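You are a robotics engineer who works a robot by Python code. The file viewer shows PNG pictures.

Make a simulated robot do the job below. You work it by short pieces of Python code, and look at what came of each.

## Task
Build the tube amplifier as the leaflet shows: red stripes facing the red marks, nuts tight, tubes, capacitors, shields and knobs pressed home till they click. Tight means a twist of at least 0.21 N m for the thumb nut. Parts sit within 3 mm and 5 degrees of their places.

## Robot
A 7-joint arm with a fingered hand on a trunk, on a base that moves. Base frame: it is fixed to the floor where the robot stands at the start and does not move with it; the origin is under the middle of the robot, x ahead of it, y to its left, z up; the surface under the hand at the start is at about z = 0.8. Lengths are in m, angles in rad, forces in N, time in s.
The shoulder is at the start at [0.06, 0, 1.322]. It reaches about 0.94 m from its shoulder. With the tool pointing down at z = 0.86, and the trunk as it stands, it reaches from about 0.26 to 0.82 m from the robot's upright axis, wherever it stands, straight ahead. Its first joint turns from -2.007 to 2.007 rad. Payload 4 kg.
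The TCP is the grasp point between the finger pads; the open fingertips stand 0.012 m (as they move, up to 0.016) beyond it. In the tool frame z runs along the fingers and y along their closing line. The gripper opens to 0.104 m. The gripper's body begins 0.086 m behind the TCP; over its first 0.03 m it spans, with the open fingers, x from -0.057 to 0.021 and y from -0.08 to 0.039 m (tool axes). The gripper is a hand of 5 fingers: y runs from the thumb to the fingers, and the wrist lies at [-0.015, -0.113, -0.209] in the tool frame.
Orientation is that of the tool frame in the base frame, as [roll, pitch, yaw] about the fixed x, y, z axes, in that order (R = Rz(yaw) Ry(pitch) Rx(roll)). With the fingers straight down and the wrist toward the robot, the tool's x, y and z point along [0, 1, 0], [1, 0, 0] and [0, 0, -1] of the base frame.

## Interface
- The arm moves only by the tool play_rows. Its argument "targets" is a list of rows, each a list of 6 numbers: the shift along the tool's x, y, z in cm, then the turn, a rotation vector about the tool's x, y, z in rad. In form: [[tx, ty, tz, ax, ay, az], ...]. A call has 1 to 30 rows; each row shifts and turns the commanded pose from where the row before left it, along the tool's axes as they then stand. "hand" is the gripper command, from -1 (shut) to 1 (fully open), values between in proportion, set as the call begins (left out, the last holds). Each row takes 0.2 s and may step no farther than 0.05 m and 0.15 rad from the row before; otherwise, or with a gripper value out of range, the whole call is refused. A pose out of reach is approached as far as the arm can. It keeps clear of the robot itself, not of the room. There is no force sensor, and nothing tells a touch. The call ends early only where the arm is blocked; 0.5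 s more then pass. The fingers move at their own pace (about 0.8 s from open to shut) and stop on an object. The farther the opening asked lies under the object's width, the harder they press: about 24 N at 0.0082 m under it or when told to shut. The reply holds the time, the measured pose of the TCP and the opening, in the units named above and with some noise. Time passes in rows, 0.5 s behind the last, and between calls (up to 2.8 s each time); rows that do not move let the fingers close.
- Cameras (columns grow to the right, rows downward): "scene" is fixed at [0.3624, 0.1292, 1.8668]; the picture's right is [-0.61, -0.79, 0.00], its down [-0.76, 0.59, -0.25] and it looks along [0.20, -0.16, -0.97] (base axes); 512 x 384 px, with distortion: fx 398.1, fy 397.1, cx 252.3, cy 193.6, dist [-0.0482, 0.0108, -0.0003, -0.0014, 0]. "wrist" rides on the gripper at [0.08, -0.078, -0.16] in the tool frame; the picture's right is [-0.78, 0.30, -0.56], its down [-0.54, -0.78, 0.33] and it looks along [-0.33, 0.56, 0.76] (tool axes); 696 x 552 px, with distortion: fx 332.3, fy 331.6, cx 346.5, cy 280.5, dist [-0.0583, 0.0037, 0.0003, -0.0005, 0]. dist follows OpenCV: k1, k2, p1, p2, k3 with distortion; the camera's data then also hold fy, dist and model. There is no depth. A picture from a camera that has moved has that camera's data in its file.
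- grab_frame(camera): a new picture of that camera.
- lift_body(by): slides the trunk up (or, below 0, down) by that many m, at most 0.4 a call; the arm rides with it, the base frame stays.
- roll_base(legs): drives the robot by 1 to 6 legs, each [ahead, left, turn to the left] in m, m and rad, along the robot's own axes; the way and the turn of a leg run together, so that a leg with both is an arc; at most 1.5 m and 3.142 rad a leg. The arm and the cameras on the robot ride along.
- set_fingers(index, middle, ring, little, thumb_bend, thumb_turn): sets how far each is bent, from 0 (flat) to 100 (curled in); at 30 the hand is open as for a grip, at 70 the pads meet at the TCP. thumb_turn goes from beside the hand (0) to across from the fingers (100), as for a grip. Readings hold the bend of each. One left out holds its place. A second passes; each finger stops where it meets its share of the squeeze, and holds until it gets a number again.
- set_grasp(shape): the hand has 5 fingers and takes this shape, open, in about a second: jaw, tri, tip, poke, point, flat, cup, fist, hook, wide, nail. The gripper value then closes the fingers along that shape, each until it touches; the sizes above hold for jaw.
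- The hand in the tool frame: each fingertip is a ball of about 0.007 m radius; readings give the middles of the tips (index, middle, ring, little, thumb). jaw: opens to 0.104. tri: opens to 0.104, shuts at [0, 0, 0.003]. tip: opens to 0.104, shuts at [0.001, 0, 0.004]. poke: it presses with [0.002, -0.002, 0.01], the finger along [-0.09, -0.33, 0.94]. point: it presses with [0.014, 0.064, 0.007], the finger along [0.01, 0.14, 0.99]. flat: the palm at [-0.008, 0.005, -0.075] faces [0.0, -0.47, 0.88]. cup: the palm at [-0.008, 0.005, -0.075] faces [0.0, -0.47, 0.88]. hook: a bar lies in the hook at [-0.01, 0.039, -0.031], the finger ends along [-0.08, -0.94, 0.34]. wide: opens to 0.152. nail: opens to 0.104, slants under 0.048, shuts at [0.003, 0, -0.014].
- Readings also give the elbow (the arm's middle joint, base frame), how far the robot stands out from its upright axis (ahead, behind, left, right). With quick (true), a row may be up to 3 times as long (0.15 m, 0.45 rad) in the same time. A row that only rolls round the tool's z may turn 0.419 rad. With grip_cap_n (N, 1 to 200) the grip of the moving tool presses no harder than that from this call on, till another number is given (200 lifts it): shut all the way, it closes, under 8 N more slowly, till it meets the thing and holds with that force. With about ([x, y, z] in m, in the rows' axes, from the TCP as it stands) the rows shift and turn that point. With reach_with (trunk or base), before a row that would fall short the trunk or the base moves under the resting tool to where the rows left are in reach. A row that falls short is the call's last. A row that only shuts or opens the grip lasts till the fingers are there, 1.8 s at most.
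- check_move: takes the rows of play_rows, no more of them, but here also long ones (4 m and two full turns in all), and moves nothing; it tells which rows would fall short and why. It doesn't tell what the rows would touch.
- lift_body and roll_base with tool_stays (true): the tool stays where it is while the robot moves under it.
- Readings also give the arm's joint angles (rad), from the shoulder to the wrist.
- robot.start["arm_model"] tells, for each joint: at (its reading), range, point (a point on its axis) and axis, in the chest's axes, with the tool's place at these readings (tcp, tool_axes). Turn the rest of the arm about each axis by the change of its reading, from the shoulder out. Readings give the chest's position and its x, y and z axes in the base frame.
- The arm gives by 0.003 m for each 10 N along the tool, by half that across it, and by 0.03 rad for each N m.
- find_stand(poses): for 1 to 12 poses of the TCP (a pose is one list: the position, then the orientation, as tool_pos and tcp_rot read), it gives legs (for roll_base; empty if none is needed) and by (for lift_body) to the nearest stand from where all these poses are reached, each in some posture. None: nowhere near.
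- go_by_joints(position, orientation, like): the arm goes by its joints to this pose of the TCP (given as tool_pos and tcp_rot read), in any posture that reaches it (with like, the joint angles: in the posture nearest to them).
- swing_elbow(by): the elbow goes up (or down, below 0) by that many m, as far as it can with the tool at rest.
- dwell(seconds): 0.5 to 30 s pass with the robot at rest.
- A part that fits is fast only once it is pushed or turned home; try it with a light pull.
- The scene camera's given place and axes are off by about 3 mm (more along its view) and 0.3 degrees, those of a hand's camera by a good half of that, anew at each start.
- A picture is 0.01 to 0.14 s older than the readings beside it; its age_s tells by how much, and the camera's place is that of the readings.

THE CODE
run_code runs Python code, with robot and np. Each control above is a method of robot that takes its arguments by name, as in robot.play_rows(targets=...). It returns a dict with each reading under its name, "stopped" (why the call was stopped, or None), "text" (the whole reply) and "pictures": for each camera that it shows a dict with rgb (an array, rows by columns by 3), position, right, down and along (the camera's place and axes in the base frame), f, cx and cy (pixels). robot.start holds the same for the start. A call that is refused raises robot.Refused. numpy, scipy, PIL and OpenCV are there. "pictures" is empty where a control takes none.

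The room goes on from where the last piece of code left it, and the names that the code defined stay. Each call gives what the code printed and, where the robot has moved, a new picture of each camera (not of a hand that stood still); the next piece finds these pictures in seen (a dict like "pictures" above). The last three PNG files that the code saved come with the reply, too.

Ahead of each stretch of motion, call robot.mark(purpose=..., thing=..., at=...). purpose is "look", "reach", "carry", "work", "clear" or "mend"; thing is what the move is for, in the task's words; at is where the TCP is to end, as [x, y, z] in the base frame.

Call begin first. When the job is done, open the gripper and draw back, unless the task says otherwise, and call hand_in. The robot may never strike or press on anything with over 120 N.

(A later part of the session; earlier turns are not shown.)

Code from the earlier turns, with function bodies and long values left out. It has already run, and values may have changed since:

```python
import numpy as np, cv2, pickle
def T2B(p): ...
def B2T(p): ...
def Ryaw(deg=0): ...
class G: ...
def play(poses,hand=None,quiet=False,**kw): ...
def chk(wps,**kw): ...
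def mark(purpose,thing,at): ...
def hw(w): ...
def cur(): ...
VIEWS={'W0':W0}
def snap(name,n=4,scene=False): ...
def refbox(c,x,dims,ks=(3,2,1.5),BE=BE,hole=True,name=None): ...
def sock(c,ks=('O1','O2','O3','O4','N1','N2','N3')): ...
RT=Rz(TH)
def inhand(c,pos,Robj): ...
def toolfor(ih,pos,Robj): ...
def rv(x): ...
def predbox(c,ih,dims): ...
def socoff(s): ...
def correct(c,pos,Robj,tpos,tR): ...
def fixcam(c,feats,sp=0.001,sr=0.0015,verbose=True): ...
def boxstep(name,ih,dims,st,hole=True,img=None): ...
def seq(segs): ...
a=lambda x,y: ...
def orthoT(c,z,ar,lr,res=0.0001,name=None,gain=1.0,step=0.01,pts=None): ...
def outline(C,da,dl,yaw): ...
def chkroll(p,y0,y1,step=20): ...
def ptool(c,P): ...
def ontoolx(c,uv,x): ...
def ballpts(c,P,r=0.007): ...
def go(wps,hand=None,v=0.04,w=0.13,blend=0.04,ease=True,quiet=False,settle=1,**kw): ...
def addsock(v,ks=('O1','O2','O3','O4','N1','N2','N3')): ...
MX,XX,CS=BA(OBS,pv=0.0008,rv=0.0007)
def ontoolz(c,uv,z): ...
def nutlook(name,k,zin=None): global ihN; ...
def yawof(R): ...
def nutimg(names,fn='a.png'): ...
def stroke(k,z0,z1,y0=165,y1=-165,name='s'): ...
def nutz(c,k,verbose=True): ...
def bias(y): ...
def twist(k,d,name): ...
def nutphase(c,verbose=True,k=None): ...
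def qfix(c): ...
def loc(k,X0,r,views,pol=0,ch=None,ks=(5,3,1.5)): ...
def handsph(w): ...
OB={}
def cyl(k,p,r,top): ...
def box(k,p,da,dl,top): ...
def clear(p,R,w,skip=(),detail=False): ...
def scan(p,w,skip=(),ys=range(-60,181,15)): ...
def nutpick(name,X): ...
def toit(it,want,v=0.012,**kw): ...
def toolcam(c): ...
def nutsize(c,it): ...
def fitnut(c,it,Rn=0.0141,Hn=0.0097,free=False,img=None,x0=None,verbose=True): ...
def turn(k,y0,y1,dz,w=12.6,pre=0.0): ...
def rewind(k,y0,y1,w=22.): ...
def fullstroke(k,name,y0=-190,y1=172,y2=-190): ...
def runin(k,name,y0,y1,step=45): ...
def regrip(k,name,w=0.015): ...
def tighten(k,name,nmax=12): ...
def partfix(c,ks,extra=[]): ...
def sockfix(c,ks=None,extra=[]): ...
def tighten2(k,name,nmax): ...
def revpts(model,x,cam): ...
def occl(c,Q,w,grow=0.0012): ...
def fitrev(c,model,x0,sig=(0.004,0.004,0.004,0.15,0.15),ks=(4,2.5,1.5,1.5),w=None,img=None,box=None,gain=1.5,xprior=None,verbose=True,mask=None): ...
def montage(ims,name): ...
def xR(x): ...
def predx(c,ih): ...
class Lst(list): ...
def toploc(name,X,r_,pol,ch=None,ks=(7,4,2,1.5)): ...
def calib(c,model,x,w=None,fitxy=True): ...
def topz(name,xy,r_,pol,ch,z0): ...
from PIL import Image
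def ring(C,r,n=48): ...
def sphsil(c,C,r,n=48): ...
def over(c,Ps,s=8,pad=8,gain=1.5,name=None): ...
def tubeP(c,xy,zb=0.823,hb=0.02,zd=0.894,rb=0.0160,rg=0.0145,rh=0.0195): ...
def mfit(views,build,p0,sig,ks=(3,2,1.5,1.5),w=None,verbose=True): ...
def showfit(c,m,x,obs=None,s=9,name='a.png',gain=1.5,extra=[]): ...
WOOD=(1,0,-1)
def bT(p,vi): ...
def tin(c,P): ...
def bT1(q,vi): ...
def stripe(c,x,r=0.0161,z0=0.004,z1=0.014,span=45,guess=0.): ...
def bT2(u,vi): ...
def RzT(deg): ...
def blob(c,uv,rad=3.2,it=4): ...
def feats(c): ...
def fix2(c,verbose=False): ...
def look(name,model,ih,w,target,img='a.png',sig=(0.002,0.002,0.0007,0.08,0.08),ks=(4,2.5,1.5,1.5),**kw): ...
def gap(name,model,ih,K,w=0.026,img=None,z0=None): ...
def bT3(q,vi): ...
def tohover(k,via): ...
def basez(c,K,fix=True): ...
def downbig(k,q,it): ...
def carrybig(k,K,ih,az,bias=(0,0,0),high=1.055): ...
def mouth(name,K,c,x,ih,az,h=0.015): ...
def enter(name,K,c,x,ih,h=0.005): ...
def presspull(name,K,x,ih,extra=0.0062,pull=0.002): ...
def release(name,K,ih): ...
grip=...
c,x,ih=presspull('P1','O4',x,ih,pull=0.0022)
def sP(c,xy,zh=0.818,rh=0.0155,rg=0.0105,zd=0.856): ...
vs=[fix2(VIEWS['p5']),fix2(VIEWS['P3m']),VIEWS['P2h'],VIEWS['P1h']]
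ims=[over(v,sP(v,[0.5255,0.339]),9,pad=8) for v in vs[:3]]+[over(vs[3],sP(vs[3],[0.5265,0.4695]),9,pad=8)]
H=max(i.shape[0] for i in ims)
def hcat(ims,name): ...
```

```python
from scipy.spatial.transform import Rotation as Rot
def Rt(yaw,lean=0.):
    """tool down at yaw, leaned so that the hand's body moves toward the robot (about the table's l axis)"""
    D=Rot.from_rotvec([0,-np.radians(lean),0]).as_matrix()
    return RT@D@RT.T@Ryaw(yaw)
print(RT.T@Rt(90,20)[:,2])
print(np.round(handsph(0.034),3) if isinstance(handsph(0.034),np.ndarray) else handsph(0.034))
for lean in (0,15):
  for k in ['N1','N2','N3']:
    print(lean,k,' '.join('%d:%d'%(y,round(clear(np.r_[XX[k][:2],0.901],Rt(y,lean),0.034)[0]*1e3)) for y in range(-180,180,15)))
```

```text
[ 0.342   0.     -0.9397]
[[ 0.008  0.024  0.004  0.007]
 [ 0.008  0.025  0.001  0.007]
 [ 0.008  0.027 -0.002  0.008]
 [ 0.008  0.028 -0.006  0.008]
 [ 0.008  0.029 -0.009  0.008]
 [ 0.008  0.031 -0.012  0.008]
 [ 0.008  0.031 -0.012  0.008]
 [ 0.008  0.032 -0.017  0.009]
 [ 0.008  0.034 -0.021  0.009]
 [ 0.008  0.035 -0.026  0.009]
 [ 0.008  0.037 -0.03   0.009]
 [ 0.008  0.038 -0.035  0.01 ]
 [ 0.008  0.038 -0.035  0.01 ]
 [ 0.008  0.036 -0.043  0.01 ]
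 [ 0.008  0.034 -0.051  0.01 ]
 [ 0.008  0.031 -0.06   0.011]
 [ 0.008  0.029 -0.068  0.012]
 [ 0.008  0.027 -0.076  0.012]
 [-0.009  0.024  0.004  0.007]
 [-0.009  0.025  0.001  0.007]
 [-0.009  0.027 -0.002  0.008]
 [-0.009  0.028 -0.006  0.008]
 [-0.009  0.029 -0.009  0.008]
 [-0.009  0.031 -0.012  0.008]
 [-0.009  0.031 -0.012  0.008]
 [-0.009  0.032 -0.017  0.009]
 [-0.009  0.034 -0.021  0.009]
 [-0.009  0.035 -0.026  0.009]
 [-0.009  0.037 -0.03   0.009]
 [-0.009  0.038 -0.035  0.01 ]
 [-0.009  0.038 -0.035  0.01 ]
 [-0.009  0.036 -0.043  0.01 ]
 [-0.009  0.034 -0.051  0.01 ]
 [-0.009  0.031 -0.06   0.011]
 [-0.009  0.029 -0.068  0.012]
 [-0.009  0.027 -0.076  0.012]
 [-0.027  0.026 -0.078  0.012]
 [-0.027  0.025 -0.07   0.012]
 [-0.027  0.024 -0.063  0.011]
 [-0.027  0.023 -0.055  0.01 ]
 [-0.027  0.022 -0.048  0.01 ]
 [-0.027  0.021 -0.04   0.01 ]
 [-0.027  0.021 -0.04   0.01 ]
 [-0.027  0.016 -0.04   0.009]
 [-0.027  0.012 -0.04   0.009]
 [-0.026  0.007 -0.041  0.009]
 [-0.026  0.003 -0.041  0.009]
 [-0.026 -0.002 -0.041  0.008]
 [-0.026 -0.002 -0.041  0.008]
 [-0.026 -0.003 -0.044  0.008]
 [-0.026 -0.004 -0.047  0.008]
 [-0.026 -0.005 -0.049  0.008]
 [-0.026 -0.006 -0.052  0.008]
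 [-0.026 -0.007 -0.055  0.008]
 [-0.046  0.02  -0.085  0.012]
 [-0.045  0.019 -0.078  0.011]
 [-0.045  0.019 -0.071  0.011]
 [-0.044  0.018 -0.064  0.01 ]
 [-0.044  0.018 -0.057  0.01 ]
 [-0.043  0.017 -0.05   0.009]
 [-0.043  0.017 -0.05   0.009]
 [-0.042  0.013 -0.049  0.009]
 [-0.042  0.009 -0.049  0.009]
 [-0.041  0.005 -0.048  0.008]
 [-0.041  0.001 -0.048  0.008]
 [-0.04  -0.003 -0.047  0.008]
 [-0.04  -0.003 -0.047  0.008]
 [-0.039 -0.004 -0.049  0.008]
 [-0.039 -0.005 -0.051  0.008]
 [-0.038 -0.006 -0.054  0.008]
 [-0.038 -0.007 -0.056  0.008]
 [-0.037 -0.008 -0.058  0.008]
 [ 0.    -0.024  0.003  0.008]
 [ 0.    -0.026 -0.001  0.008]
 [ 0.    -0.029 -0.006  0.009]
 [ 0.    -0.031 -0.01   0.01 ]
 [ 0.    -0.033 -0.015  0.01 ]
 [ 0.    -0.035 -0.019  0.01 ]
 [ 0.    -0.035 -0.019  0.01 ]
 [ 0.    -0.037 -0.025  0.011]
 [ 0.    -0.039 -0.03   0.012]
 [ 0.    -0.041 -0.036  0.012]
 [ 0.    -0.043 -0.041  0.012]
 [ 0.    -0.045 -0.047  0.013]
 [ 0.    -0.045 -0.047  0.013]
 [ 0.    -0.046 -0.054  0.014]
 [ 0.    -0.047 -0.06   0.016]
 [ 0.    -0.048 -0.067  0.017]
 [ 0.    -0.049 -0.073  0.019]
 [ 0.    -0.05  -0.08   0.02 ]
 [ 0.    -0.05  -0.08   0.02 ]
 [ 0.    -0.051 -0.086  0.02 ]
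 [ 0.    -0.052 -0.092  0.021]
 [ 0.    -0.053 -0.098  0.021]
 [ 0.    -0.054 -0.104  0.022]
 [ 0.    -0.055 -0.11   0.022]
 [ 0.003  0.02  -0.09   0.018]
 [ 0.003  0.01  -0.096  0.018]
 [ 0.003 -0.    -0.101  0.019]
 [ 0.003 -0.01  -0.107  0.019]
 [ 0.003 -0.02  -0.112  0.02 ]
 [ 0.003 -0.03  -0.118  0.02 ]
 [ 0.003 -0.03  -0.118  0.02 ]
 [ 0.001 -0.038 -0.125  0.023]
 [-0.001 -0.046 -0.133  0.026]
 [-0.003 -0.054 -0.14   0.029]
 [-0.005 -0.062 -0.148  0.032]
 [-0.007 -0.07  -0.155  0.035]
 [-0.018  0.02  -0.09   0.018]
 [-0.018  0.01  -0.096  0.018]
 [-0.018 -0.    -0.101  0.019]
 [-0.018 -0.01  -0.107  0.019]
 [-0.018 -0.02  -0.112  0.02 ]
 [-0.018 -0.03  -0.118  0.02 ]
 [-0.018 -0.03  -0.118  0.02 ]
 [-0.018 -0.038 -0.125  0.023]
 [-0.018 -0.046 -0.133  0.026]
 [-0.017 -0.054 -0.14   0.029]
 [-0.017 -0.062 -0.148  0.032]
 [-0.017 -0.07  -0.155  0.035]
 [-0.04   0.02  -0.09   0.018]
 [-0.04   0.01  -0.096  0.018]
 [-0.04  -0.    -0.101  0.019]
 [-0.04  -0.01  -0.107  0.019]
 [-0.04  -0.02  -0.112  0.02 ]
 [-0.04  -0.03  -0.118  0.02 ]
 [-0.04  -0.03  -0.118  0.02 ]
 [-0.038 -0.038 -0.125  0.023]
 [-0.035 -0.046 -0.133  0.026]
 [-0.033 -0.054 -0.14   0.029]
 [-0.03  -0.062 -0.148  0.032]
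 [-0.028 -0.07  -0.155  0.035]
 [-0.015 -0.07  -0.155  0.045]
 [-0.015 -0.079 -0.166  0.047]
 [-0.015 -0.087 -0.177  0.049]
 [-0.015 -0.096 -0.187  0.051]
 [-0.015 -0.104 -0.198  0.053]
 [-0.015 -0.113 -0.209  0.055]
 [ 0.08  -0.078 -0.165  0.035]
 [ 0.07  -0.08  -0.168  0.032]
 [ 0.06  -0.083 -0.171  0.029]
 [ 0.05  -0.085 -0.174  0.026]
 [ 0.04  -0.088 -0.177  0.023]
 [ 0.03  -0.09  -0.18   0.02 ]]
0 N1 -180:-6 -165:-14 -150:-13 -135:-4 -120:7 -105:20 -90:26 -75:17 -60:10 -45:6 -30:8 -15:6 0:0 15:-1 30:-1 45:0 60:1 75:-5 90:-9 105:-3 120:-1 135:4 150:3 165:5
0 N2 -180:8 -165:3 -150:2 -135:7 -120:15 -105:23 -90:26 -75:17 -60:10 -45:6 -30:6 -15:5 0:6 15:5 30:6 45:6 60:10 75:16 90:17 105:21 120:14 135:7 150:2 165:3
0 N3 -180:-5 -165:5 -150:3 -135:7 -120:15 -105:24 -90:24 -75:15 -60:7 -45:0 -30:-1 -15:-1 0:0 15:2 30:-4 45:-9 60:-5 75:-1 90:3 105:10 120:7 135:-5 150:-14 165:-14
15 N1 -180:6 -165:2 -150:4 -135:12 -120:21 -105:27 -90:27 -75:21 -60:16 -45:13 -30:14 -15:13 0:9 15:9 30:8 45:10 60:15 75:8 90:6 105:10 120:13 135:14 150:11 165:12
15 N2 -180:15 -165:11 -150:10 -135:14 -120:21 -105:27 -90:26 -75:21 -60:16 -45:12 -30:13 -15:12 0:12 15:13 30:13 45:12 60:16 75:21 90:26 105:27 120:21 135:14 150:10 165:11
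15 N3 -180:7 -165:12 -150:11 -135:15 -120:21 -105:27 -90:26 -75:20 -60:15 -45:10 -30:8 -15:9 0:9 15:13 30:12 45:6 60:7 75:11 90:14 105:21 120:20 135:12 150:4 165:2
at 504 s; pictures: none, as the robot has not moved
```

```python
OBs=dict(OB)
def best(p,w,skip=(),leans=(0,10,15,20,25),ys=range(-150,181,15)):
    for ln in leans: print('   lean',ln,' '.join('%d:%d'%(y,round(clear(p,Rt(y,ln),w,skip)[0]*1e3)) for y in ys))
for k in ['N1','N2','N3']:
    print('tube',k);best(np.r_[XX[k][:2],0.901],0.032,leans=(0,15,20));cyl('S'+k,XX[k],0.0105,0.914)
for k in ['N1','N2','N3']:
    print('shield',k);del OB['S'+k];best(np.r_[XX[k][:2],0.908],0.038,leans=(0,15,20));cyl('S'+k,XX[k],0.0147,0.919)
for k,p in dict(K1=(0.433,0.075),K2=(0.431,-0.175)).items():
    print(k);best(np.r_[p,0.875],0.040,leans=(0,15,20,30))
OB.clear();OB.update(OBs)
```

```text
tube N1
   lean 0 -150:-13 -135:-4 -120:7 -105:20 -90:26 -75:17 -60:11 -45:7 -30:8 -15:6 0:0 15:0 30:-1 45:1 60:1 75:-5 90:-9 105:-3 120:-1 135:4 150:4 165:5 180:-6
   lean 15 -150:4 -135:13 -120:21 -105:27 -90:27 -75:22 -60:17 -45:14 -30:15 -15:14 0:9 15:10 30:9 45:11 60:15 75:8 90:6 105:10 120:13 135:15 150:12 165:13 180:7
   lean 20 -150:10 -135:16 -120:23 -105:26 -90:27 -75:22 -60:18 -45:16 -30:17 -15:16 0:13 15:14 30:12 45:14 60:17 75:12 90:11 105:16 120:17 135:17 150:14 165:15 180:11
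tube N2
   lean 0 -150:3 -135:7 -120:10 -105:4 -90:1 -75:4 -60:10 -45:6 -30:7 -15:6 0:7 15:6 30:6 45:6 60:6 75:4 90:6 105:4 120:6 135:7 150:3 165:4 180:8
   lean 15 -150:11 -135:15 -120:9 -105:3 -90:2 -75:5 -60:12 -45:13 -30:14 -15:13 0:13 15:13 30:13 45:11 60:6 75:4 90:6 105:4 120:7 135:14 150:11 165:11 180:15
   lean 20 -150:14 -135:17 -120:9 -105:3 -90:2 -75:6 -60:13 -45:15 -30:15 -15:15 0:15 15:15 30:15 45:11 60:5 75:4 90:6 105:4 120:8 135:14 150:14 165:14 180:17
tube N3
   lean 0 -150:4 -135:8 -120:10 -105:4 -90:1 -75:4 -60:7 -45:1 -30:-1 -15:0 0:0 15:2 30:-4 45:-9 60:-5 75:-1 90:3 105:4 120:6 135:-5 150:-14 165:-14 180:-5
   lean 15 -150:12 -135:15 -120:9 -105:3 -90:2 -75:5 -60:12 -45:11 -30:9 -15:10 0:9 15:14 30:12 45:6 60:6 75:4 90:6 105:4 120:7 135:12 150:4 165:2 180:7
   lean 20 -150:15 -135:17 -120:9 -105:3 -90:2 -75:6 -60:13 -45:14 -30:12 -15:13 0:13 15:16 30:17 45:11 60:6 75:4 90:6 105:4 120:8 135:14 150:9 165:7 180:12
shield N1
   lean 0 -150:-11 -135:-2 -120:7 -105:4 -90:7 -75:4 -60:7 -45:7 -30:9 -15:6 0:-1 15:-2 30:-2 45:-1 60:3 75:-4 90:-8 105:-3 120:-1 135:4 150:4 165:6 180:-4
   lean 15 -150:4 -135:12 -120:7 -105:4 -90:7 -75:4 -60:6 -45:12 -30:14 -15:13 0:8 15:8 30:7 45:10 60:12 75:5 90:3 105:5 120:12 135:14 150:12 165:13 180:7
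   lean 20 -150:9 -135:14 -120:7 -105:4 -90:7 -75:4 -60:6 -45:12 -30:16 -15:14 0:11 15:12 30:11 45:12 60:12 75:5 90:3 105:5 120:12 135:16 150:14 165:15 180:11
shield N2
   lean 0 -150:4 -135:8 -120:6 -105:-1 -90:-3 -75:-1 -60:6 -45:7 -30:7 -15:6 0:7 15:6 30:7 45:6 60:1 75:-1 90:1 105:-2 120:1 135:8 150:4 165:4 180:9
   lean 15 -150:11 -135:13 -120:5 -105:-1 -90:-3 -75:0 -60:6 -45:12 -30:13 -15:12 0:12 15:12 30:12 45:7 60:1 75:-1 90:1 105:-1 120:2 135:9 150:11 165:12 180:15
   lean 20 -150:13 -135:13 -120:5 -105:-1 -90:-3 -75:0 -60:6 -45:12 -30:14 -15:14 0:14 15:14 30:14 45:7 60:1 75:-1 90:1 105:-1 120:3 135:9 150:13 165:14 180:17
shield N3
   lean 0 -150:5 -135:8 -120:6 -105:-1 -90:-3 -75:-1 -60:6 -45:-1 -30:-2 -15:-2 0:-1 15:3 30:-3 45:-8 60:-4 75:-1 90:1 105:-1 120:1 135:-3 150:-12 165:-12 180:-4
   lean 15 -150:12 -135:13 -120:5 -105:-1 -90:-3 -75:0 -60:8 -45:10 -30:7 -15:8 0:8 15:13 30:12 45:7 60:1 75:-1 90:1 105:-1 120:2 135:9 150:4 165:2 180:7
   lean 20 -150:14 -135:13 -120:5 -105:-1 -90:-3 -75:0 -60:8 -45:12 -30:11 -15:12 0:11 15:15 30:14 45:7 60:1 75:-1 90:1 105:-1 120:3 135:9 150:9 165:7 180:11
K1
   lean 0 -150:-11 -135:3 -120:5 -105:5 -90:5 -75:5 -60:5 -45:5 -30:1 -15:-6 0:-6 15:-7 30:-4 45:-8 60:-15 75:-17 90:-9 105:-4 120:-3 135:-11 150:-10 165:-16 180:-26
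   lean 15 -150:-2 -135:-2 -120:-1 -105:1 -90:3 -75:3 -60:2 -45:0 -30:-1 -15:-2 0:-2 15:-2 30:-1 45:0 60:2 75:3 90:-1 105:-1 120:0 135:-2 150:-2 165:-2 180:-4
   lean 20 -150:-4 -135:-4 -120:-2 -105:0 -90:2 -75:3 -60:1 -45:-1 -30:-3 -15:-4 0:-4 15:-4 30:-3 45:-1 60:1 75:3 90:1 105:-1 120:-2 135:-4 150:-4 165:-5 180:-4
   lean 30 -150:-9 -135:-7 -120:-5 -105:-3 -90:1 -75:2 -60:-1 -45:-4 -30:-6 -15:-8 0:-8 15:-8 30:-6 45:-4 60:-1 75:2 90:1 105:-2 120:-5 135:-7 150:-8 165:-9 180:-8
K2
   lean 0 -150:-10 -135:-11 -120:-3 -105:1 -90:-3 -75:1 -60:5 -45:4 -30:-4 -15:-7 0:-6 15:-6 30:-5 45:-14 60:-18 75:-12 90:-6 105:-3 120:2 135:2 150:-11 165:-23 180:-26
   lean 15 -150:-2 -135:-2 -120:-1 -105:-1 -90:0 -75:3 -60:2 -45:0 -30:-1 -15:-2 0:-2 15:-2 30:-1 45:0 60:2 75:3 90:3 105:1 120:0 135:-2 150:-2 165:-2 180:-4
   lean 20 -150:-4 -135:-4 -120:-2 -105:0 -90:2 -75:3 -60:1 -45:-1 -30:-3 -15:-4 0:-4 15:-4 30:-3 45:-1 60:1 75:3 90:2 105:0 120:-2 135:-4 150:-4 165:-5 180:-4
   lean 30 -150:-9 -135:-7 -120:-5 -105:-3 -90:1 -75:2 -60:-1 -45:-4 -30:-6 -15:-8 0:-8 15:-8 30:-6 45:-4 60:-1 75:2 90:1 105:-2 120:-5 135:-7 150:-8 165:-9 180:-8
at 504 s; pictures: none, as the robot has not moved
```

```python
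def Rb(yaw,beta=0.):
    return Ryaw(yaw)@Rot.from_rotvec([0,np.radians(beta),0]).as_matrix()
print(RT.T@Rb(90,20)[:,2])
def best2(p,w,skip=(),bs=(-20,-10,0,10,20),ys=list(range(-150,181,15))):
    print('   yaw  ',' '.join('%4d'%y for y in ys))
    for b in bs: print('   b %3d'%b,' '.join('%4d'%(round(clear(p,Rb(y,b),w,skip)[0]*1e3)) for y in ys))
for k in ['N1','N2','N3']:
    print('tube',k);best2(np.r_[XX[k][:2],0.902],0.030);cyl('S'+k,XX[k],0.0105,0.914)
for k in ['N1','N2','N3']:
    print('shield',k);del OB['S'+k];best2(np.r_[XX[k][:2],0.910],0.036);cyl('S'+k,XX[k],0.0147,0.919)
for k,p in dict(K1=(0.433,0.075),K2=(0.431,-0.175)).items():
    print(k);best2(np.r_[p,0.877],0.038,['chassis'])
OB.clear();OB.update(OBs)
```

```text
[-0.342   0.     -0.9397]
tube N1
   yaw   -150 -135 -120 -105  -90  -75  -60  -45  -30  -15    0   15   30   45   60   75   90  105  120  135  150  165  180
   b -20  -12  -19  -14   -3    9    8    4    0   -6   -5   -3    0    3   10   11    9   11   16   18   13    6    3    5
   b -10  -16  -13   -4    9   21   13    7    6    4    0   -2    1    1    5    7    2    1    6    8   11    5    5    4
   b   0  -13   -4    8   20   26   18   11    8    9    7    1    0    0    1    2   -4   -9   -3   -1    4    5    6   -6
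   b  10   -6    6   19   28   27   21   14   10    9    7    5    1    0   -2   -2   -8  -17  -12   -8   -2    5   -5  -14
   b  20    3   14   22   28   27   22   17   12    9    6    3    2    0   -4   -6  -15  -19  -17  -15   -5   -5  -14  -19
tube N2
   yaw   -150 -135 -120 -105  -90  -75  -60  -45  -30  -15    0   15   30   45   60   75   90  105  120  135  150  165  180
   b -20    3    3    7    8    3    2    3    3    8    4    2    6    8    6    1    3    7    7   11   13    6    2    4
   b -10    3    5   12    6    3    3    7    5    7    8    5    6    8    9    4    4    7    6    9   11    5    3    7
   b   0    4    8   11    5    3    5   11    7    8    7    7    7    7    7    7    5    7    5    7    8    4    5    9
   b  10    5   11    8    3    3    7   14    9    8    6    5    8    7    4    7    6    7    4    4    5    3    6    6
   b  20    6   12    5    2    3    9   16   11    8    6    2   -3    0    2    3    3    2    2   -2   -1    3    8    3
tube N3
   yaw   -150 -135 -120 -105  -90  -75  -60  -45  -30  -15    0   15   30   45   60   75   90  105  120  135  150  165  180
   b -20   -4    4    7    8    0   -6   -6   -4    0    2    4    6    9    6    1    3    7    7   11   13    2  -11  -19
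   b -10    5    6   12    6    3    3    1   -2    1    1    5    7    2    1    4    4    7    6    9    5   -7  -15  -14
   b   0    5    9   11    5    3    5    7    1    0    0    0    2   -3   -9   -5   -1    3    5    7   -4  -13  -14   -5
   b  10    6   11    8    3    3    7   13    5    1    1   -2   -1   -8  -17  -13   -8   -4    4   -4  -13  -16   -7    5
   b  20    7   12    5    2    3    9   16   10    3    0   -4   -6  -13  -17  -18  -15   -7   -4  -14  -19  -12    1    5
shield N1
   yaw   -150 -135 -120 -105  -90  -75  -60  -45  -30  -15    0   15   30   45   60   75   90  105  120  135  150  165  180
   b -20  -12  -16  -10    1    8    8    6    3   -5   -6   -5   -1    2    9   13    8    5    5    9   13    7    5    8
   b -10  -14  -10    0    5    8    7    9    7    5    0   -4    0   -1    4    9    3    2    6    8   11    6    6    5
   b   0  -11   -2    8    6    8    6    8    9   10    6   -1   -1   -2    0    3   -3   -8   -3   -1    4    6    7   -4
   b  10   -5    7    9    7    8    5    6   10   10    8    3   -1   -1   -4    0   -6  -15  -11   -8   -2    6   -2  -12
   b  20    2   12   10    8    8    3    4    9   10    7    5    1   -1   -6   -6  -13  -19  -17  -15   -5   -1  -11  -16
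shield N2
   yaw   -150 -135 -120 -105  -90  -75  -60  -45  -30  -15    0   15   30   45   60   75   90  105  120  135  150  165  180
   b -20    4    5    4    3   -2   -2    2    5    8    7    4    7    9    3   -2   -2    2    2    6   10    7    4    6
   b -10    5    7    6    2   -2    0    5    6    8    8    6    7    9    6    0   -1    2    1    4   10    6    5    9
   b   0    5    9    7    1   -2    1    7    8    8    8    8    8    8    8    2    0    2    0    2    8    5    6   10
   b  10    6   11    5   -1   -2    2    6    9    9    7    6    9    8    6    4    1    2   -1    0    6    5    7    8
   b  20    7    9    2   -2   -2    4    4    9    9    7    4    1    3    4    6    2    2   -2   -2    2    4    8    6
shield N3
   yaw   -150 -135 -120 -105  -90  -75  -60  -45  -30  -15    0   15   30   45   60   75   90  105  120  135  150  165  180
   b -20    0    6   10    3   -2   -4   -6   -6   -1    1    6    7   10    3   -2   -2    2    2    6   10    2  -11  -16
   b -10    6    8    9    2   -2    0    0   -4   -1   -1    3    8    3    2    0   -1    2    1    4    6   -6  -13  -11
   b   0    6   10    7    1   -2    1    7    0   -2   -2   -1    3   -2   -8   -4   -1    2    0    2   -3  -11  -12   -3
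   b  10    7   12    5   -1   -1    2    9    4   -1    0   -4    0   -6  -15  -12   -8   -4   -1   -1  -11  -13   -6    5
   b  20    7    9    2   -2   -2    4   11    9    2   -1   -5   -6  -12  -17  -18  -15   -7   -2  -11  -16  -11    1    8
K1
   yaw   -150 -135 -120 -105  -90  -75  -60  -45  -30  -15    0   15   30   45   60   75   90  105  120  135  150  165  180
   b -20  -30  -25  -11   -5   -8  -11  -13  -12  -10   -9   -6   -2    5    7    5    8    1   -5   -3    4   -7  -19  -19
   b -10  -24  -12    2    4    6    6    2   -2   -5   -8   -4   -5    1   -1   -5   -3   -1   -3    4   -3  -13  -12  -15
   b   0  -11    3    9    5    7    5    9   10    1   -5   -5   -7   -4   -7  -13  -17   -8   -4   -3  -11  -10  -15  -25
   b  10    4   16   14    8    6    4    5    6   -4   -7   -6   -9  -17  -15  -18  -24  -18  -13  -14  -11  -17  -26  -23
   b  20    9   18   19   11    6    4    1    1   -7  -14   -8   -8  -27  -27  -22  -25  -21  -19  -17  -16  -29  -26  -12
K2
   yaw   -150 -135 -120 -105  -90  -75  -60  -45  -30  -15    0   15   30   45   60   75   90  105  120  135  150  165  180
   b -20  -29  -16  -18  -19  -10  -12  -14  -11  -11   -6   -4    3    7    4    2    5    7   12   17   17    9    0  -12
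   b -10  -17  -11  -13   -6   -1   -2   -1   -4   -8   -6   -6   -2    0   -4   -4    0    4    6   10   16    3  -10  -24
   b   0  -10  -11   -3    2   -2    2   11    4   -4   -7   -6   -6   -5  -12  -18  -12   -5   -3    2    2  -11  -23  -25
   b  10  -12   -3    4   -2   -1    8   17   10    1   -5   -5   -9   -6  -15  -21  -21  -16  -16  -15  -12  -24  -26  -14
   b  20   -6    4   -3   -5    2   13   16   11    5   -2   -6   -9  -11  -16  -25  -22  -19  -23  -27  -25  -30  -17  -19
at 504 s; pictures: none, as the robot has not moved
```

```python
def top3(p,w,skip=(),ys=range(0,71,5),bs=(-15,-20,-25)):
    for b in bs:
        r=[(clear(p,Rb(y,b),w,skip),y) for y in ys];print('    b',b,' '.join('%d:%d'%(y,round(cl[0]*1e3)) for cl,y in r),'| best',max(r,key=lambda t:t[0][0])[0][1])
for order in (['N3','N2','N1'],):
    for k in order:
        print('tube',k);top3(np.r_[XX[k][:2],0.902],0.030);cyl('S'+k,XX[k],0.0105,0.914)
    for k in order:
        print('shield',k);del OB['S'+k];top3(np.r_[XX[k][:2],0.910],0.036);cyl('S'+k,XX[k],0.0147,0.919)
    OB.clear();OB.update(OBs)
for k,p in dict(s3=(0.524,0.339),s2=(0.524,0.405),s1=(0.524,0.469)).items():
    print(k);top3(np.r_[p,0.852],0.034,[k],bs=(-20,))
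```

```text
tube N3
    b -15 0:5 5:5 10:5 15:7 20:8 25:6 30:5 35:5 40:5 45:6 50:7 55:8 60:10 65:11 70:12 | best BO3
    b -20 0:4 5:4 10:5 15:6 20:8 25:10 30:9 35:9 40:10 45:11 50:12 55:13 60:15 65:16 70:17 | best BO3
    b -25 0:2 5:3 10:4 15:6 20:9 25:10 30:10 35:11 40:12 45:13 50:14 55:16 60:18 65:20 70:21 | best C2
tube N2
    b -15 0:3 5:4 10:5 15:6 20:8 25:8 30:8 35:8 40:9 45:10 50:12 55:13 60:15 65:12 70:10 | best SN3
    b -20 0:2 5:3 10:4 15:6 20:8 25:8 30:8 35:9 40:10 45:11 50:13 55:15 60:16 65:13 70:11 | best SN3
    b -25 0:1 5:2 10:4 15:6 20:8 25:8 30:9 35:10 40:11 45:12 50:14 55:16 60:17 65:14 70:12 | best SN3
tube N1
    b -15 0:-3 5:-2 10:0 15:1 20:1 25:1 30:2 35:3 40:5 45:8 50:10 55:11 60:9 65:7 70:6 | best BO2
    b -20 0:-3 5:-2 10:1 15:0 20:1 25:2 30:3 35:5 40:8 45:10 50:12 55:13 60:11 65:10 70:10 | best BO2
    b -25 0:-4 5:-1 10:0 15:0 20:1 25:3 30:5 35:7 40:10 45:12 50:14 55:15 60:14 65:14 70:12 | best BO2
shield N3
    b -15 0:6 5:7 10:7 15:8 20:9 25:8 30:7 35:7 40:7 45:7 50:8 55:6 60:5 65:4 70:4 | best C2
    b -20 0:6 5:6 10:6 15:7 20:9 25:11 30:10 35:10 40:11 45:9 50:7 55:5 60:4 65:3 70:3 | best C2
    b -25 0:4 5:5 10:6 15:7 20:9 25:11 30:11 35:11 40:10 45:7 50:5 55:4 60:3 65:3 70:3 | best C2
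shield N2
    b -15 0:5 5:5 10:6 15:7 20:9 25:9 30:9 35:9 40:9 45:10 50:8 55:6 60:5 65:4 70:4 | best C1
    b -20 0:4 5:5 10:6 15:7 20:9 25:9 30:9 35:9 40:10 45:9 50:7 55:5 60:4 65:3 70:3 | best C1
    b -25 0:3 5:4 10:5 15:7 20:9 25:9 30:9 35:10 40:10 45:7 50:5 55:4 60:3 65:3 70:3 | best SN1
shield N1
    b -15 0:-5 5:-3 10:-2 15:-1 20:-1 25:-1 30:0 35:2 40:4 45:7 50:10 55:11 60:10 65:7 70:5 | best BO2
    b -20 0:-5 5:-3 10:-1 15:-1 20:-1 25:0 30:2 35:4 40:7 45:9 50:11 55:13 60:10 65:8 70:5 | best BO2
    b -25 0:-5 5:-3 10:-2 15:-1 20:0 25:1 30:3 35:6 40:8 45:10 50:12 55:13 60:11 65:9 70:6 | best SN2
s3
    b -20 0:39 5:36 10:32 15:29 20:26 25:22 30:19 35:16 40:13 45:11 50:9 55:8 60:8 65:8 70:8 | best knobB
s2
    b -20 0:38 5:34 10:31 15:28 20:24 25:21 30:18 35:15 40:12 45:10 50:8 55:7 60:7 65:7 70:7 | best s1
s1
    b -20 0:40 5:43 10:44 15:43 20:41 25:39 30:37 35:35 40:33 45:31 50:29 55:26 60:23 65:20 70:17 | best s2
at 504 s; pictures: none, as the robot has not moved
```

```python
def bS0(u,vi):
    a,l,rh,zh,rg,zt=u
    m=[('near',0.809,rh,{'pol':-1,'ch':WOOD,'g':1}),('near',zh,rh,{'pol':-1,'g':1}),('sil',zh+0.014,zt,rg,{'pol':-1,'g':1.5})]
    return m,np.array([a,l,0,0,0])
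u=mfit(vs[:2]+[VIEWS['P2h'],VIEWS['P2g']][:1],bS0,[0.5232,0.340,0.0152,0.8185,0.0105,0.852],[.003,.003,.001,.002,.001,.00001]);print(np.round(u,4))
hcat([showfit(v,*bS0(u,0),s=8,name=None) for v in vs[:2]],'a.png')
SS={'s3':u[:2]}
def bS1(w,vi): return bS0(np.r_[w,u[2:]],vi)
for k,g,vv in (('s2',(0.5237,0.405),[vs[0],VIEWS['P1h'],VIEWS['p1']]),('s1',(0.5243,0.470),[VIEWS['P3h'],VIEWS['p3'],VIEWS['P2g']])):
    SS[k]=mfit(vv,bS1,g,[.003,.003]);print(k,SS[k])
p0=cur()
print(chk([(np.r_[p0[:2],1.0],G.R.copy()),(np.r_[0.52,0.15,1.0],Rb(20,-15)),(np.r_[SS['s3'],0.852],Rb(15,-20)),(np.r_[SS['s3'],0.95],Rb(15,-20)),(np.r_[XX['N3'][:2],0.99],Rb(55,-20)),(np.r_[XX['N3'][:2],0.895],Rb(55,-20)),(np.r_[XX['N1'][:2],0.895],Rb(55,-20))]))
```

```text
res [(26, 0.05, 0.17), (26, -0.07, 0.14), (16, 0.01, 0.11), (16, -0.19, 0.19), (26, 0.07, 0.17), (26, -0.08, 0.1), (16, -0.08, 0.14), (16, -0.38, 0.38), (26, 0.12, 0.13), (26, 0.13, 0.35), (16, 0.73, 0.73), (16, 0.08, 0.37)]
[0.5233 0.3396 0.0142 0.8187 0.0105 0.852 ]
res [(26, 0.22, 0.37), (26, 0.05, 0.28), (16, 0.34, 0.34), (16, -0.79, 0.79), (26, 0.54, 0.54), (26, 0.69, 0.8), (6, 1.29, 1.29), (16, 0.19, 0.54), (20, 0.18, 0.82), (9, -0.19, 0.6), (3, -0.31, 0.31), (0, None, None)]
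s2 [0.5241 0.4045]
res [(26, 0.48, 1.41), (8, -1.56, 1.56), (16, 0.53, 0.53), (0, None, None), (0, None, None), (0, None, None), (0, None, None), (0, None, None), (26, 0.02, 0.81), (23, 0.1, 0.8), (6, -0.32, 1.09), (0, None, None)]
s1 [0.5247 0.4694]
every row is in reach
fingertips at the last pose, as now bent (base frame): [[0.424, -0.133, 0.889], [0.434, -0.147, 0.896], [0.399, -0.164, 0.957], [0.403, -0.171, 0.967], [0.375, -0.175, 0.894]]
None
at 504 s; pictures: scene, wrist, a.png
```

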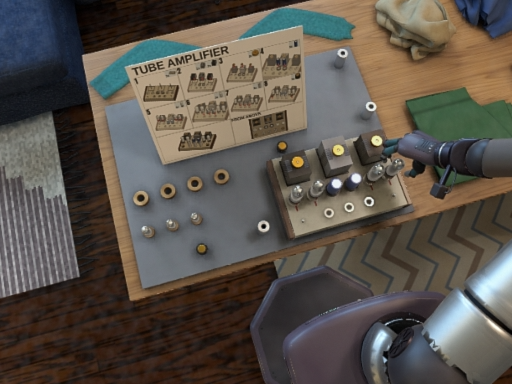

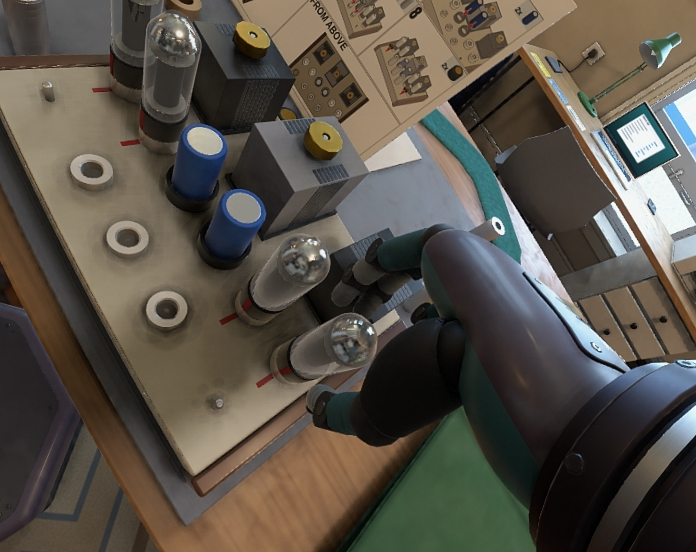

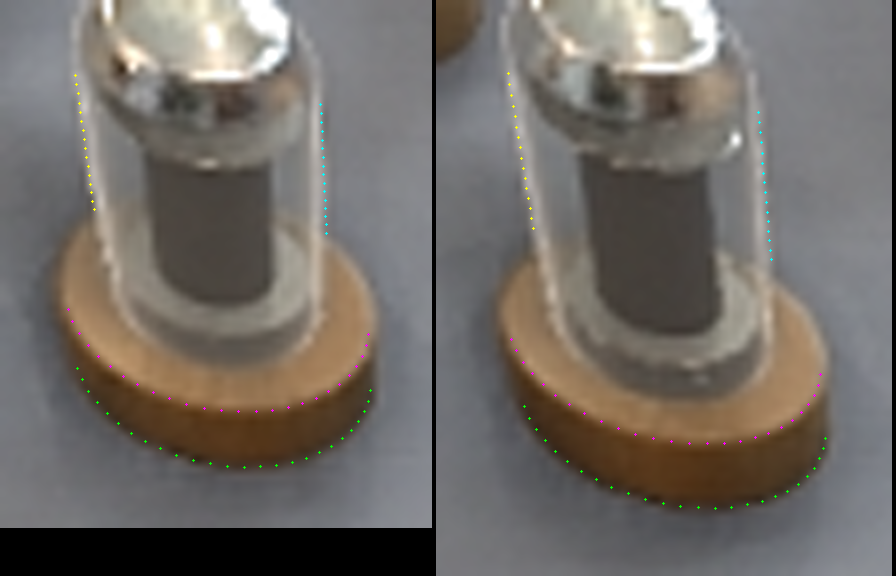

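```python
RS=Rb(15,-20)
mark('reach','small tube',np.r_[SS['s3'],0.851])
go([(np.r_[p0[:2],1.0],G.R.copy()),(np.r_[0.51,0.12,1.005],Rb(20,-12)),(np.r_[0.522,0.30,0.96],RS),(np.r_[SS['s3'],0.915],RS),(np.r_[SS['s3'],0.885],RS)],hand=hw(0.038),settle=2,blend=0.03)
c=snap('s3h',4)
def bS2(w,vi): return bS0(np.r_[w[:2],u[2:]],vi)[0],np.array([w[0],w[1],w[2],0,0])
q=mfit([c],bS2,[*SS['s3'],0],[.003,.003,.0007],w=[0.038]);print(q)
showfit(c,*bS2(q,0),s=12,extra=[ring(np.r_[q[:2],q[2]+0.864],0.003,8),ring(np.r_[q[:2],q[2]+0.856],0.0103)]);
```

```text
t 508.5 cmd [0.5233 0.3396 0.885 ] err mm [-5.16 -0.09  1.82] deg [-0.03  0.03  0.18] w 0.0376 q [-0.85  1.23  0.03  1.69  1.25 -0.65 -0.85] stop None
res [(26, 0.01, 0.1), (26, -0.06, 0.13), (16, 0.03, 0.16), (16, 0.13, 0.2)]
[0.5224 0.3404 0.0023]
at 509 s; pictures: scene, wrist, a.png
```

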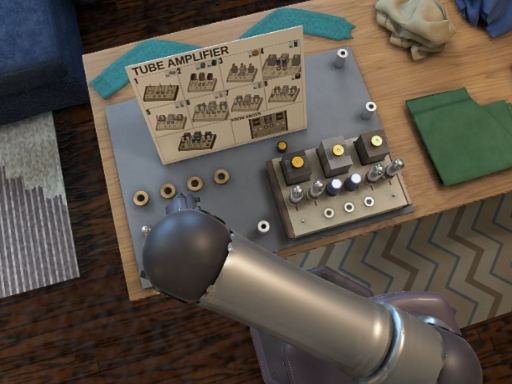

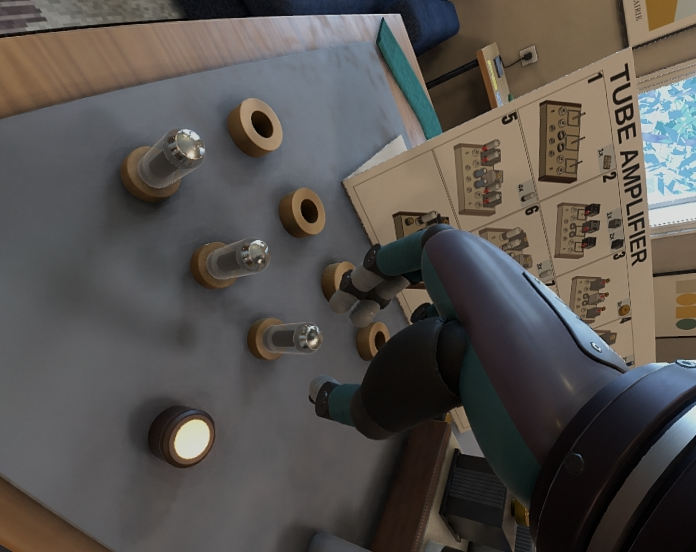

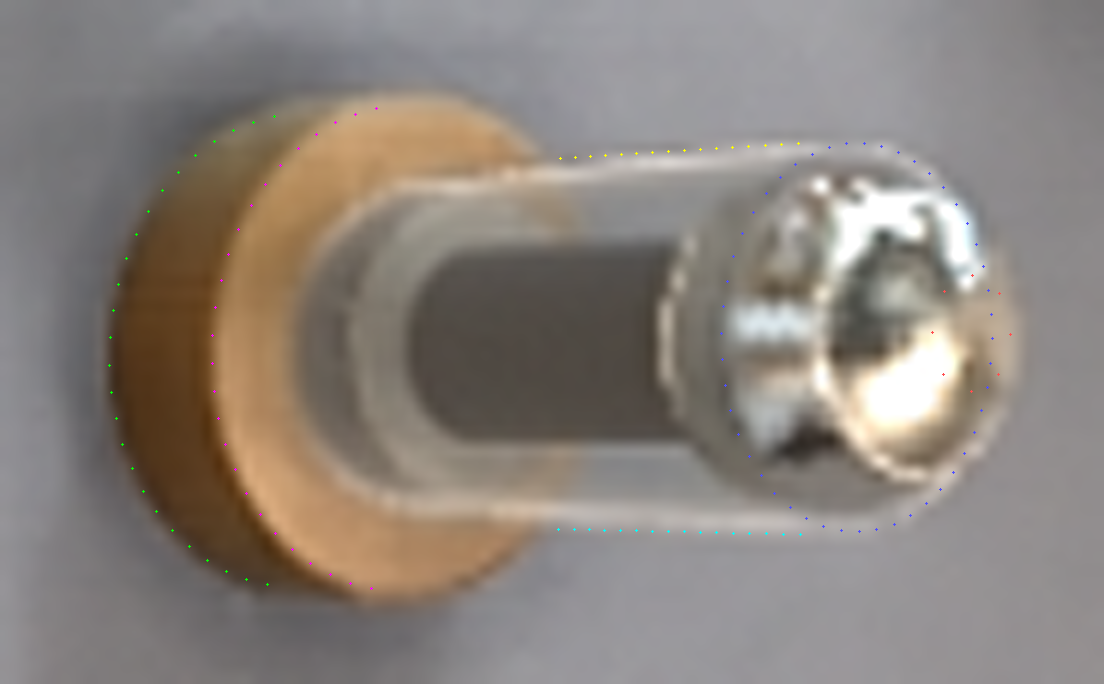

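```python
WANT=np.array([0.0,0.0012,0.0035])
it=tin(c,[q[0],q[1],q[2]+0.846]);print(it*1e3)
toit(it,WANT,settle=2)
c=snap('s3g',4)
q=mfit([c],bS2,q,[.003,.003,.0007],w=[0.038]);print(q,tin(c,[q[0],q[1],q[2]+0.846])*1e3)
showfit(c,*bS2(q,0),s=11,extra=[ring(np.r_[q[:2],q[2]+0.864],0.003,8),ring(np.r_[q[:2],q[2]+0.856],0.0103)]);
```

```text
[12.9629  4.3626 36.2956]
t 510.0 cmd [0.5261 0.3413 0.8497] err mm [-1.36  0.11  2.52] deg [ 0.03 -0.06  0.19] w 0.0376 q [-0.85  1.33  0.02  1.6   1.23 -0.65 -0.83] stop None
res [(26, -0.01, 0.13), (25, -0.0, 0.1), (16, 0.05, 0.13), (16, 0.15, 0.16)]
[0.5239 0.3408 0.0024] [ 1.016  -1.0421  3.7822]
at 510 s; pictures: scene, wrist, a.png
```

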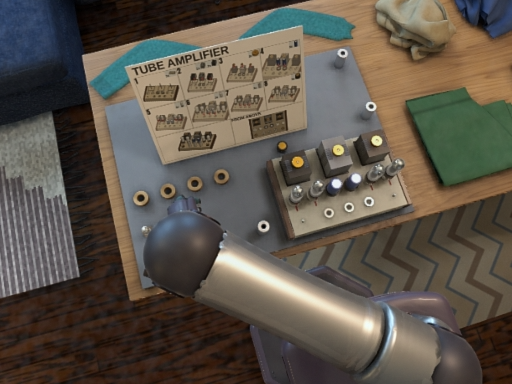

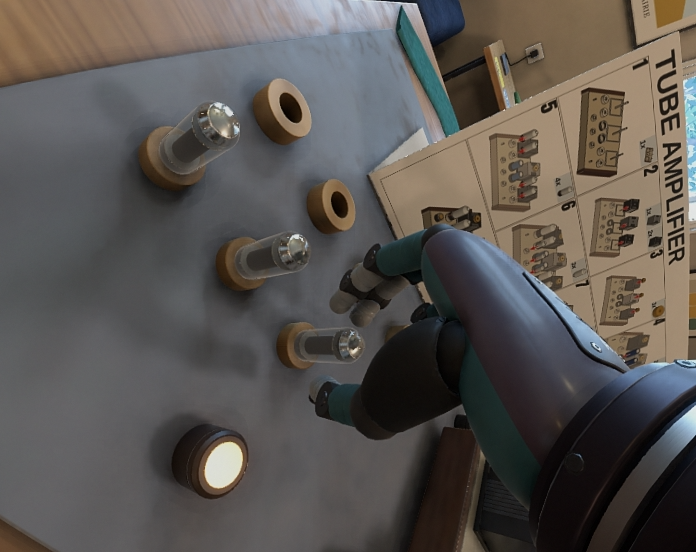

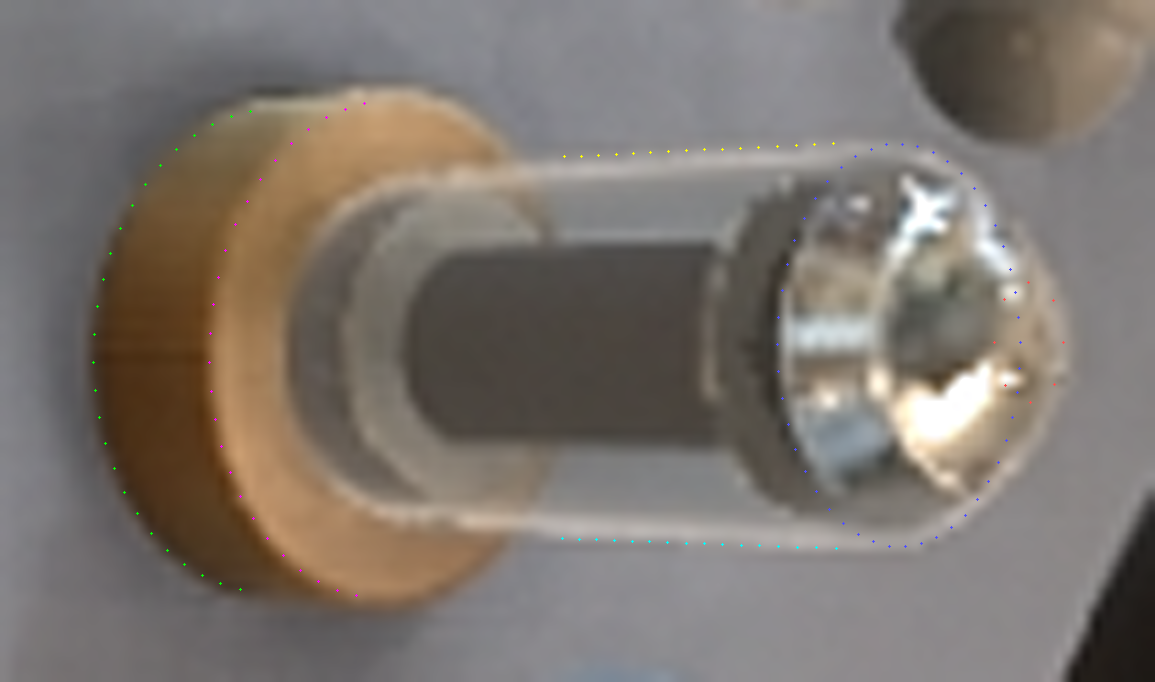

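```python
xs=np.array([q[0],q[1],0.8187+q[2],0,0])
def bS3(v,vi):
    ra,za,rm,zm,rg2,zg,rg,da,dl=v
    m=[('sil',za+0.003,0.026,ra,{'pol':1,'g':2}),('near',za,ra,{'pol':1,'g':2}),('near',zm,rm,{'pol':-1,'g':1.5}),('near',zg,rg2,{'pol':1,'g':1.5}),('sil',0.012,0.034,rg,{'pol':-1,'g':1.5})]
    return m,xs+[da,dl,0,0,0]
v_=mfit([c],bS3,[0.0055,0.006,0.0088,0.0045,0.0092,0.0322,0.0105,0,0],[.0005,.002,.0005,.002,.0005,.002,.0005,.0002,.0002],w=[0.038]);print(np.round(v_*1e3,2))
SM,xs=bS3(v_,0)
x=fitrev(c,SM,xs,sig=(0.002,0.002,0.001,0.08,0.08),w=0.038,img='a.png')
```

```text
res [(13, 0.07, 0.18), (13, -0.11, 0.13), (26, 0.01, 0.04), (25, -0.02, 0.21), (25, 0.06, 0.2), (18, 0.0, 0.11), (18, 0.05, 0.12)]
[ 5.53  6.21 10.19  6.66  9.1  32.32 10.45 -0.   -0.02]
fit [0.5239 0.3409 0.8211] tilt [ 0.21 -0.23] sd [0.35 0.35 0.54 0.31 0.3 ] res [(13, 0.05), (13, -0.09), (26, 0.02), (24, 0.01), (25, 0.04), (18, -0.02), (18, 0.03)]
at 510 s; pictures: a.png
```

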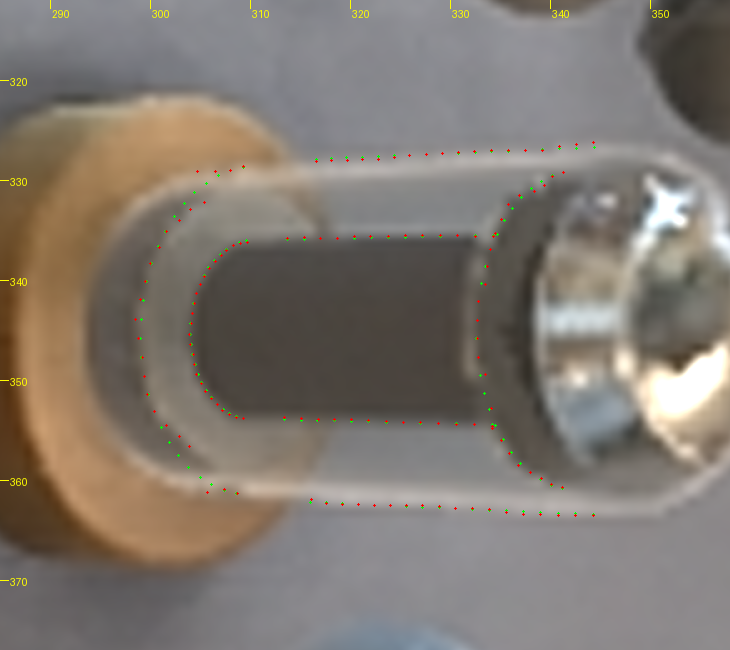

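```python
def bS3(v,vi):
    ra,za,zm,rg2,zg,zg2,rg=v
    m=[('sil',za+0.003,0.026,ra,{'pol':1,'g':2}),('near',za,ra,{'pol':1,'g':2}),('near',zm,0.0088,{'pol':-1,'g':2.}),('near',zg,rg2,{'pol':1,'g':2}),('near',zg2,rg2,{'pol':-1,'g':3}),('sil',0.012,0.034,rg,{'pol':-1,'g':1.5})]
    return m,xs
v_=mfit([c],bS3,[0.0055,0.0062,0.005,0.0091,0.0323,0.037,0.01045],[.0005,.001,.001,.0002,.001,.001,.0005],w=[0.038],ks=(1.5,1.2));print(np.round(v_*1e3,2))
SM,_=bS3(v_,0)
def centre_close(c,q,width,settle=3):
    it=tin(c,[q[0],q[1],q[2]+0.846]);d=it-WANT
    ih=inhand(c,np.r_[q[:2],0.8187+q[2]],np.eye(3));ih=(ih[0]-d,ih[1])
    if np.linalg.norm(d)>0.0008: play([(G.p+G.R@d,G.R.copy())],quiet=True)
    grip(hw(width));return ih
ih=centre_close(c,q,0.009)
del OB['s3']
mark('carry','small tube',np.r_[XX['N3'][:2],0.899])
go([(cur()+[0,0,0.03],None)],v=0.012,settle=0,ease=False)
c=snap('s3l',3);x=fitrev(c,SM,predx(c,ih),sig=(0.002,0.002,0.001,0.08,0.08),w=0.017,img='a.png');ih2=inhand(c,x[:3],xR(x));print(ih[0]*1e3,ih2[0]*1e3,G.r['bend'])
```

```text
res [(13, 0.07, 0.18), (13, -0.1, 0.13), (26, 0.01, 0.04), (21, -0.01, 0.14), (24, 0.03, 0.19), (18, -0.01, 0.11), (18, 0.0, 0.11), (18, 0.05, 0.12)]
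[ 5.53  6.21  5.09  9.11 32.32 36.43 10.45]
t 512.8 cmd [0.5237 0.3416 0.8491] err mm [-2.55 -0.69  2.29] deg [ 0.14 -0.14  0.25] w 0.0144 q [-0.85  1.33  0.02  1.61  1.22 -0.65 -0.81] stop None
t 513.9 cmd [0.5237 0.3416 0.8791] err mm [-3.69 -1.94  1.53] deg [0.02 0.   0.23] w 0.0138 q [-0.85  1.25  0.03  1.67  1.25 -0.65 -0.85] stop None
fit [0.521  0.3366 0.8501] tilt [-3.06 -2.62] sd [0.53 0.53 0.79 0.28 0.34] res [(3, -0.04), (12, -0.05), (26, 0.02), (5, 0.7), (16, 0.06), (14, -0.06), (12, 0.06)]
[ 9.33    1.1659 29.1562] [ 7.4909  0.0893 29.7913] [66.0, 66.0, 100.0, 100.0, 64.0, 100.0]
at 514 s; pictures: scene, wrist, a.png
```

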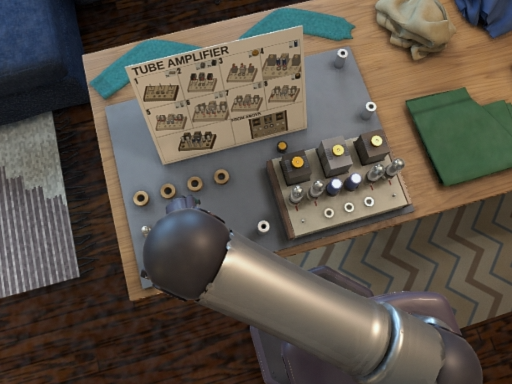

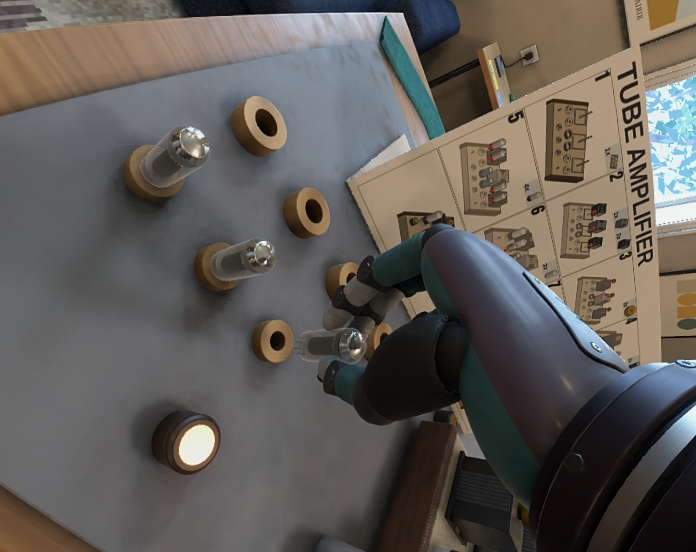

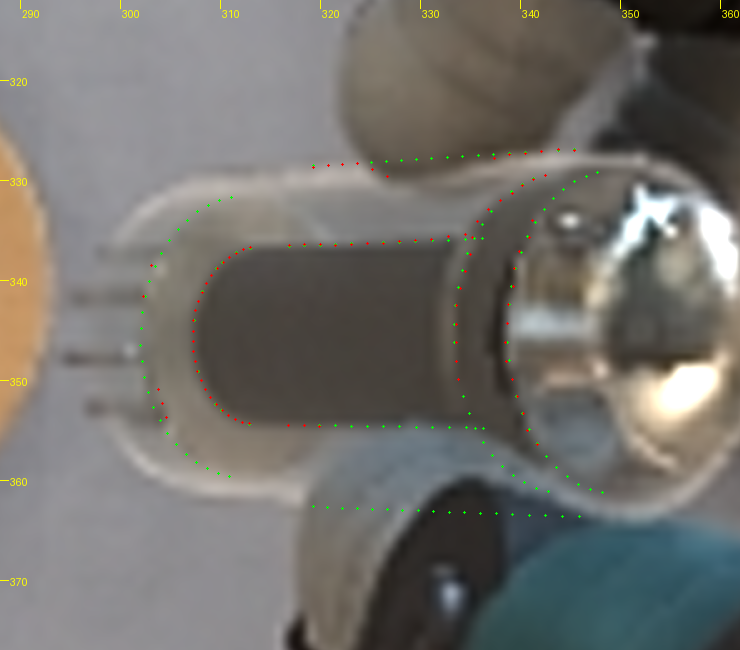

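```python
ih=ih2
def aim(ih,target,yaw):
    """tool pose that sets the held part upright at target, with the tool's yaw near the one given"""
    zo=ih[1][:,2];R0=Rb(yaw,-20);zw=R0@zo;ax=np.cross(zw,[0,0,1.]);s=np.linalg.norm(ax)
    R=Rot.from_rotvec(ax/s*np.arcsin(s)).as_matrix()@R0 if s>1e-6 else R0
    return B2T(T2B(target)-R@ih[0]),R
p_,R_=aim(ih,XX['N3']+[0.0008,0.0005,0.012],55)
print(p_,[round(clear(p_+[0,0,dz],R_,0.02)[0]*1e3) for dz in (-0.012,0,0.02,0.04,0.06)])
wps=[(np.r_[0.51,0.31,0.95],G.R.copy()),(np.r_[0.44,0.12,0.995],Rb(35,-18)),(np.r_[p_[0]-0.006,p_[1]+0.02,0.99],R_),(p_+[0,0,0.04],R_),(p_,R_)]
go(wps,settle=2,blend=0.03)
G.socks=['N1','N2','N3']
c,x,ih=look('s3s',SM,ih,0.017,XX['N3'],sig=(0.002,0.002,0.001,0.08,0.08))
```

```text
[ 0.4318 -0.1029  0.9108] [11, 12, 23, 30, 30]
t 518.2 cmd [ 0.4318 -0.1029  0.9108] err mm [ 0.03 -1.36  0.87] deg [0.11 0.04 0.38] w 0.0141 q [ 0.42  1.21 -0.39  2.06 -1.23 -1.06 -0.4 ] stop None
fix n 6 rms 0.04 true-cmd mm [-2.02 -0.8   2.4 ] [ 0.04 -0.01  0.48]
N1 N2 C1
fit [ 0.4312 -0.1057  0.8827] tilt [-1.26 -1.42] sd [0.7  0.12 0.84 0.28 0.36] res [(2, 0.26), (12, -0.12), (26, 0.07), (6, -1.59), (13, 0.1), (17, 0.01), (12, 0.06)]
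in hand [ 6.4   0.11 29.94] was [ 7.49  0.09 29.79] | off target mm [-0.29 -0.86 14.56]
at 518 s; pictures: scene, wrist, a.png
```

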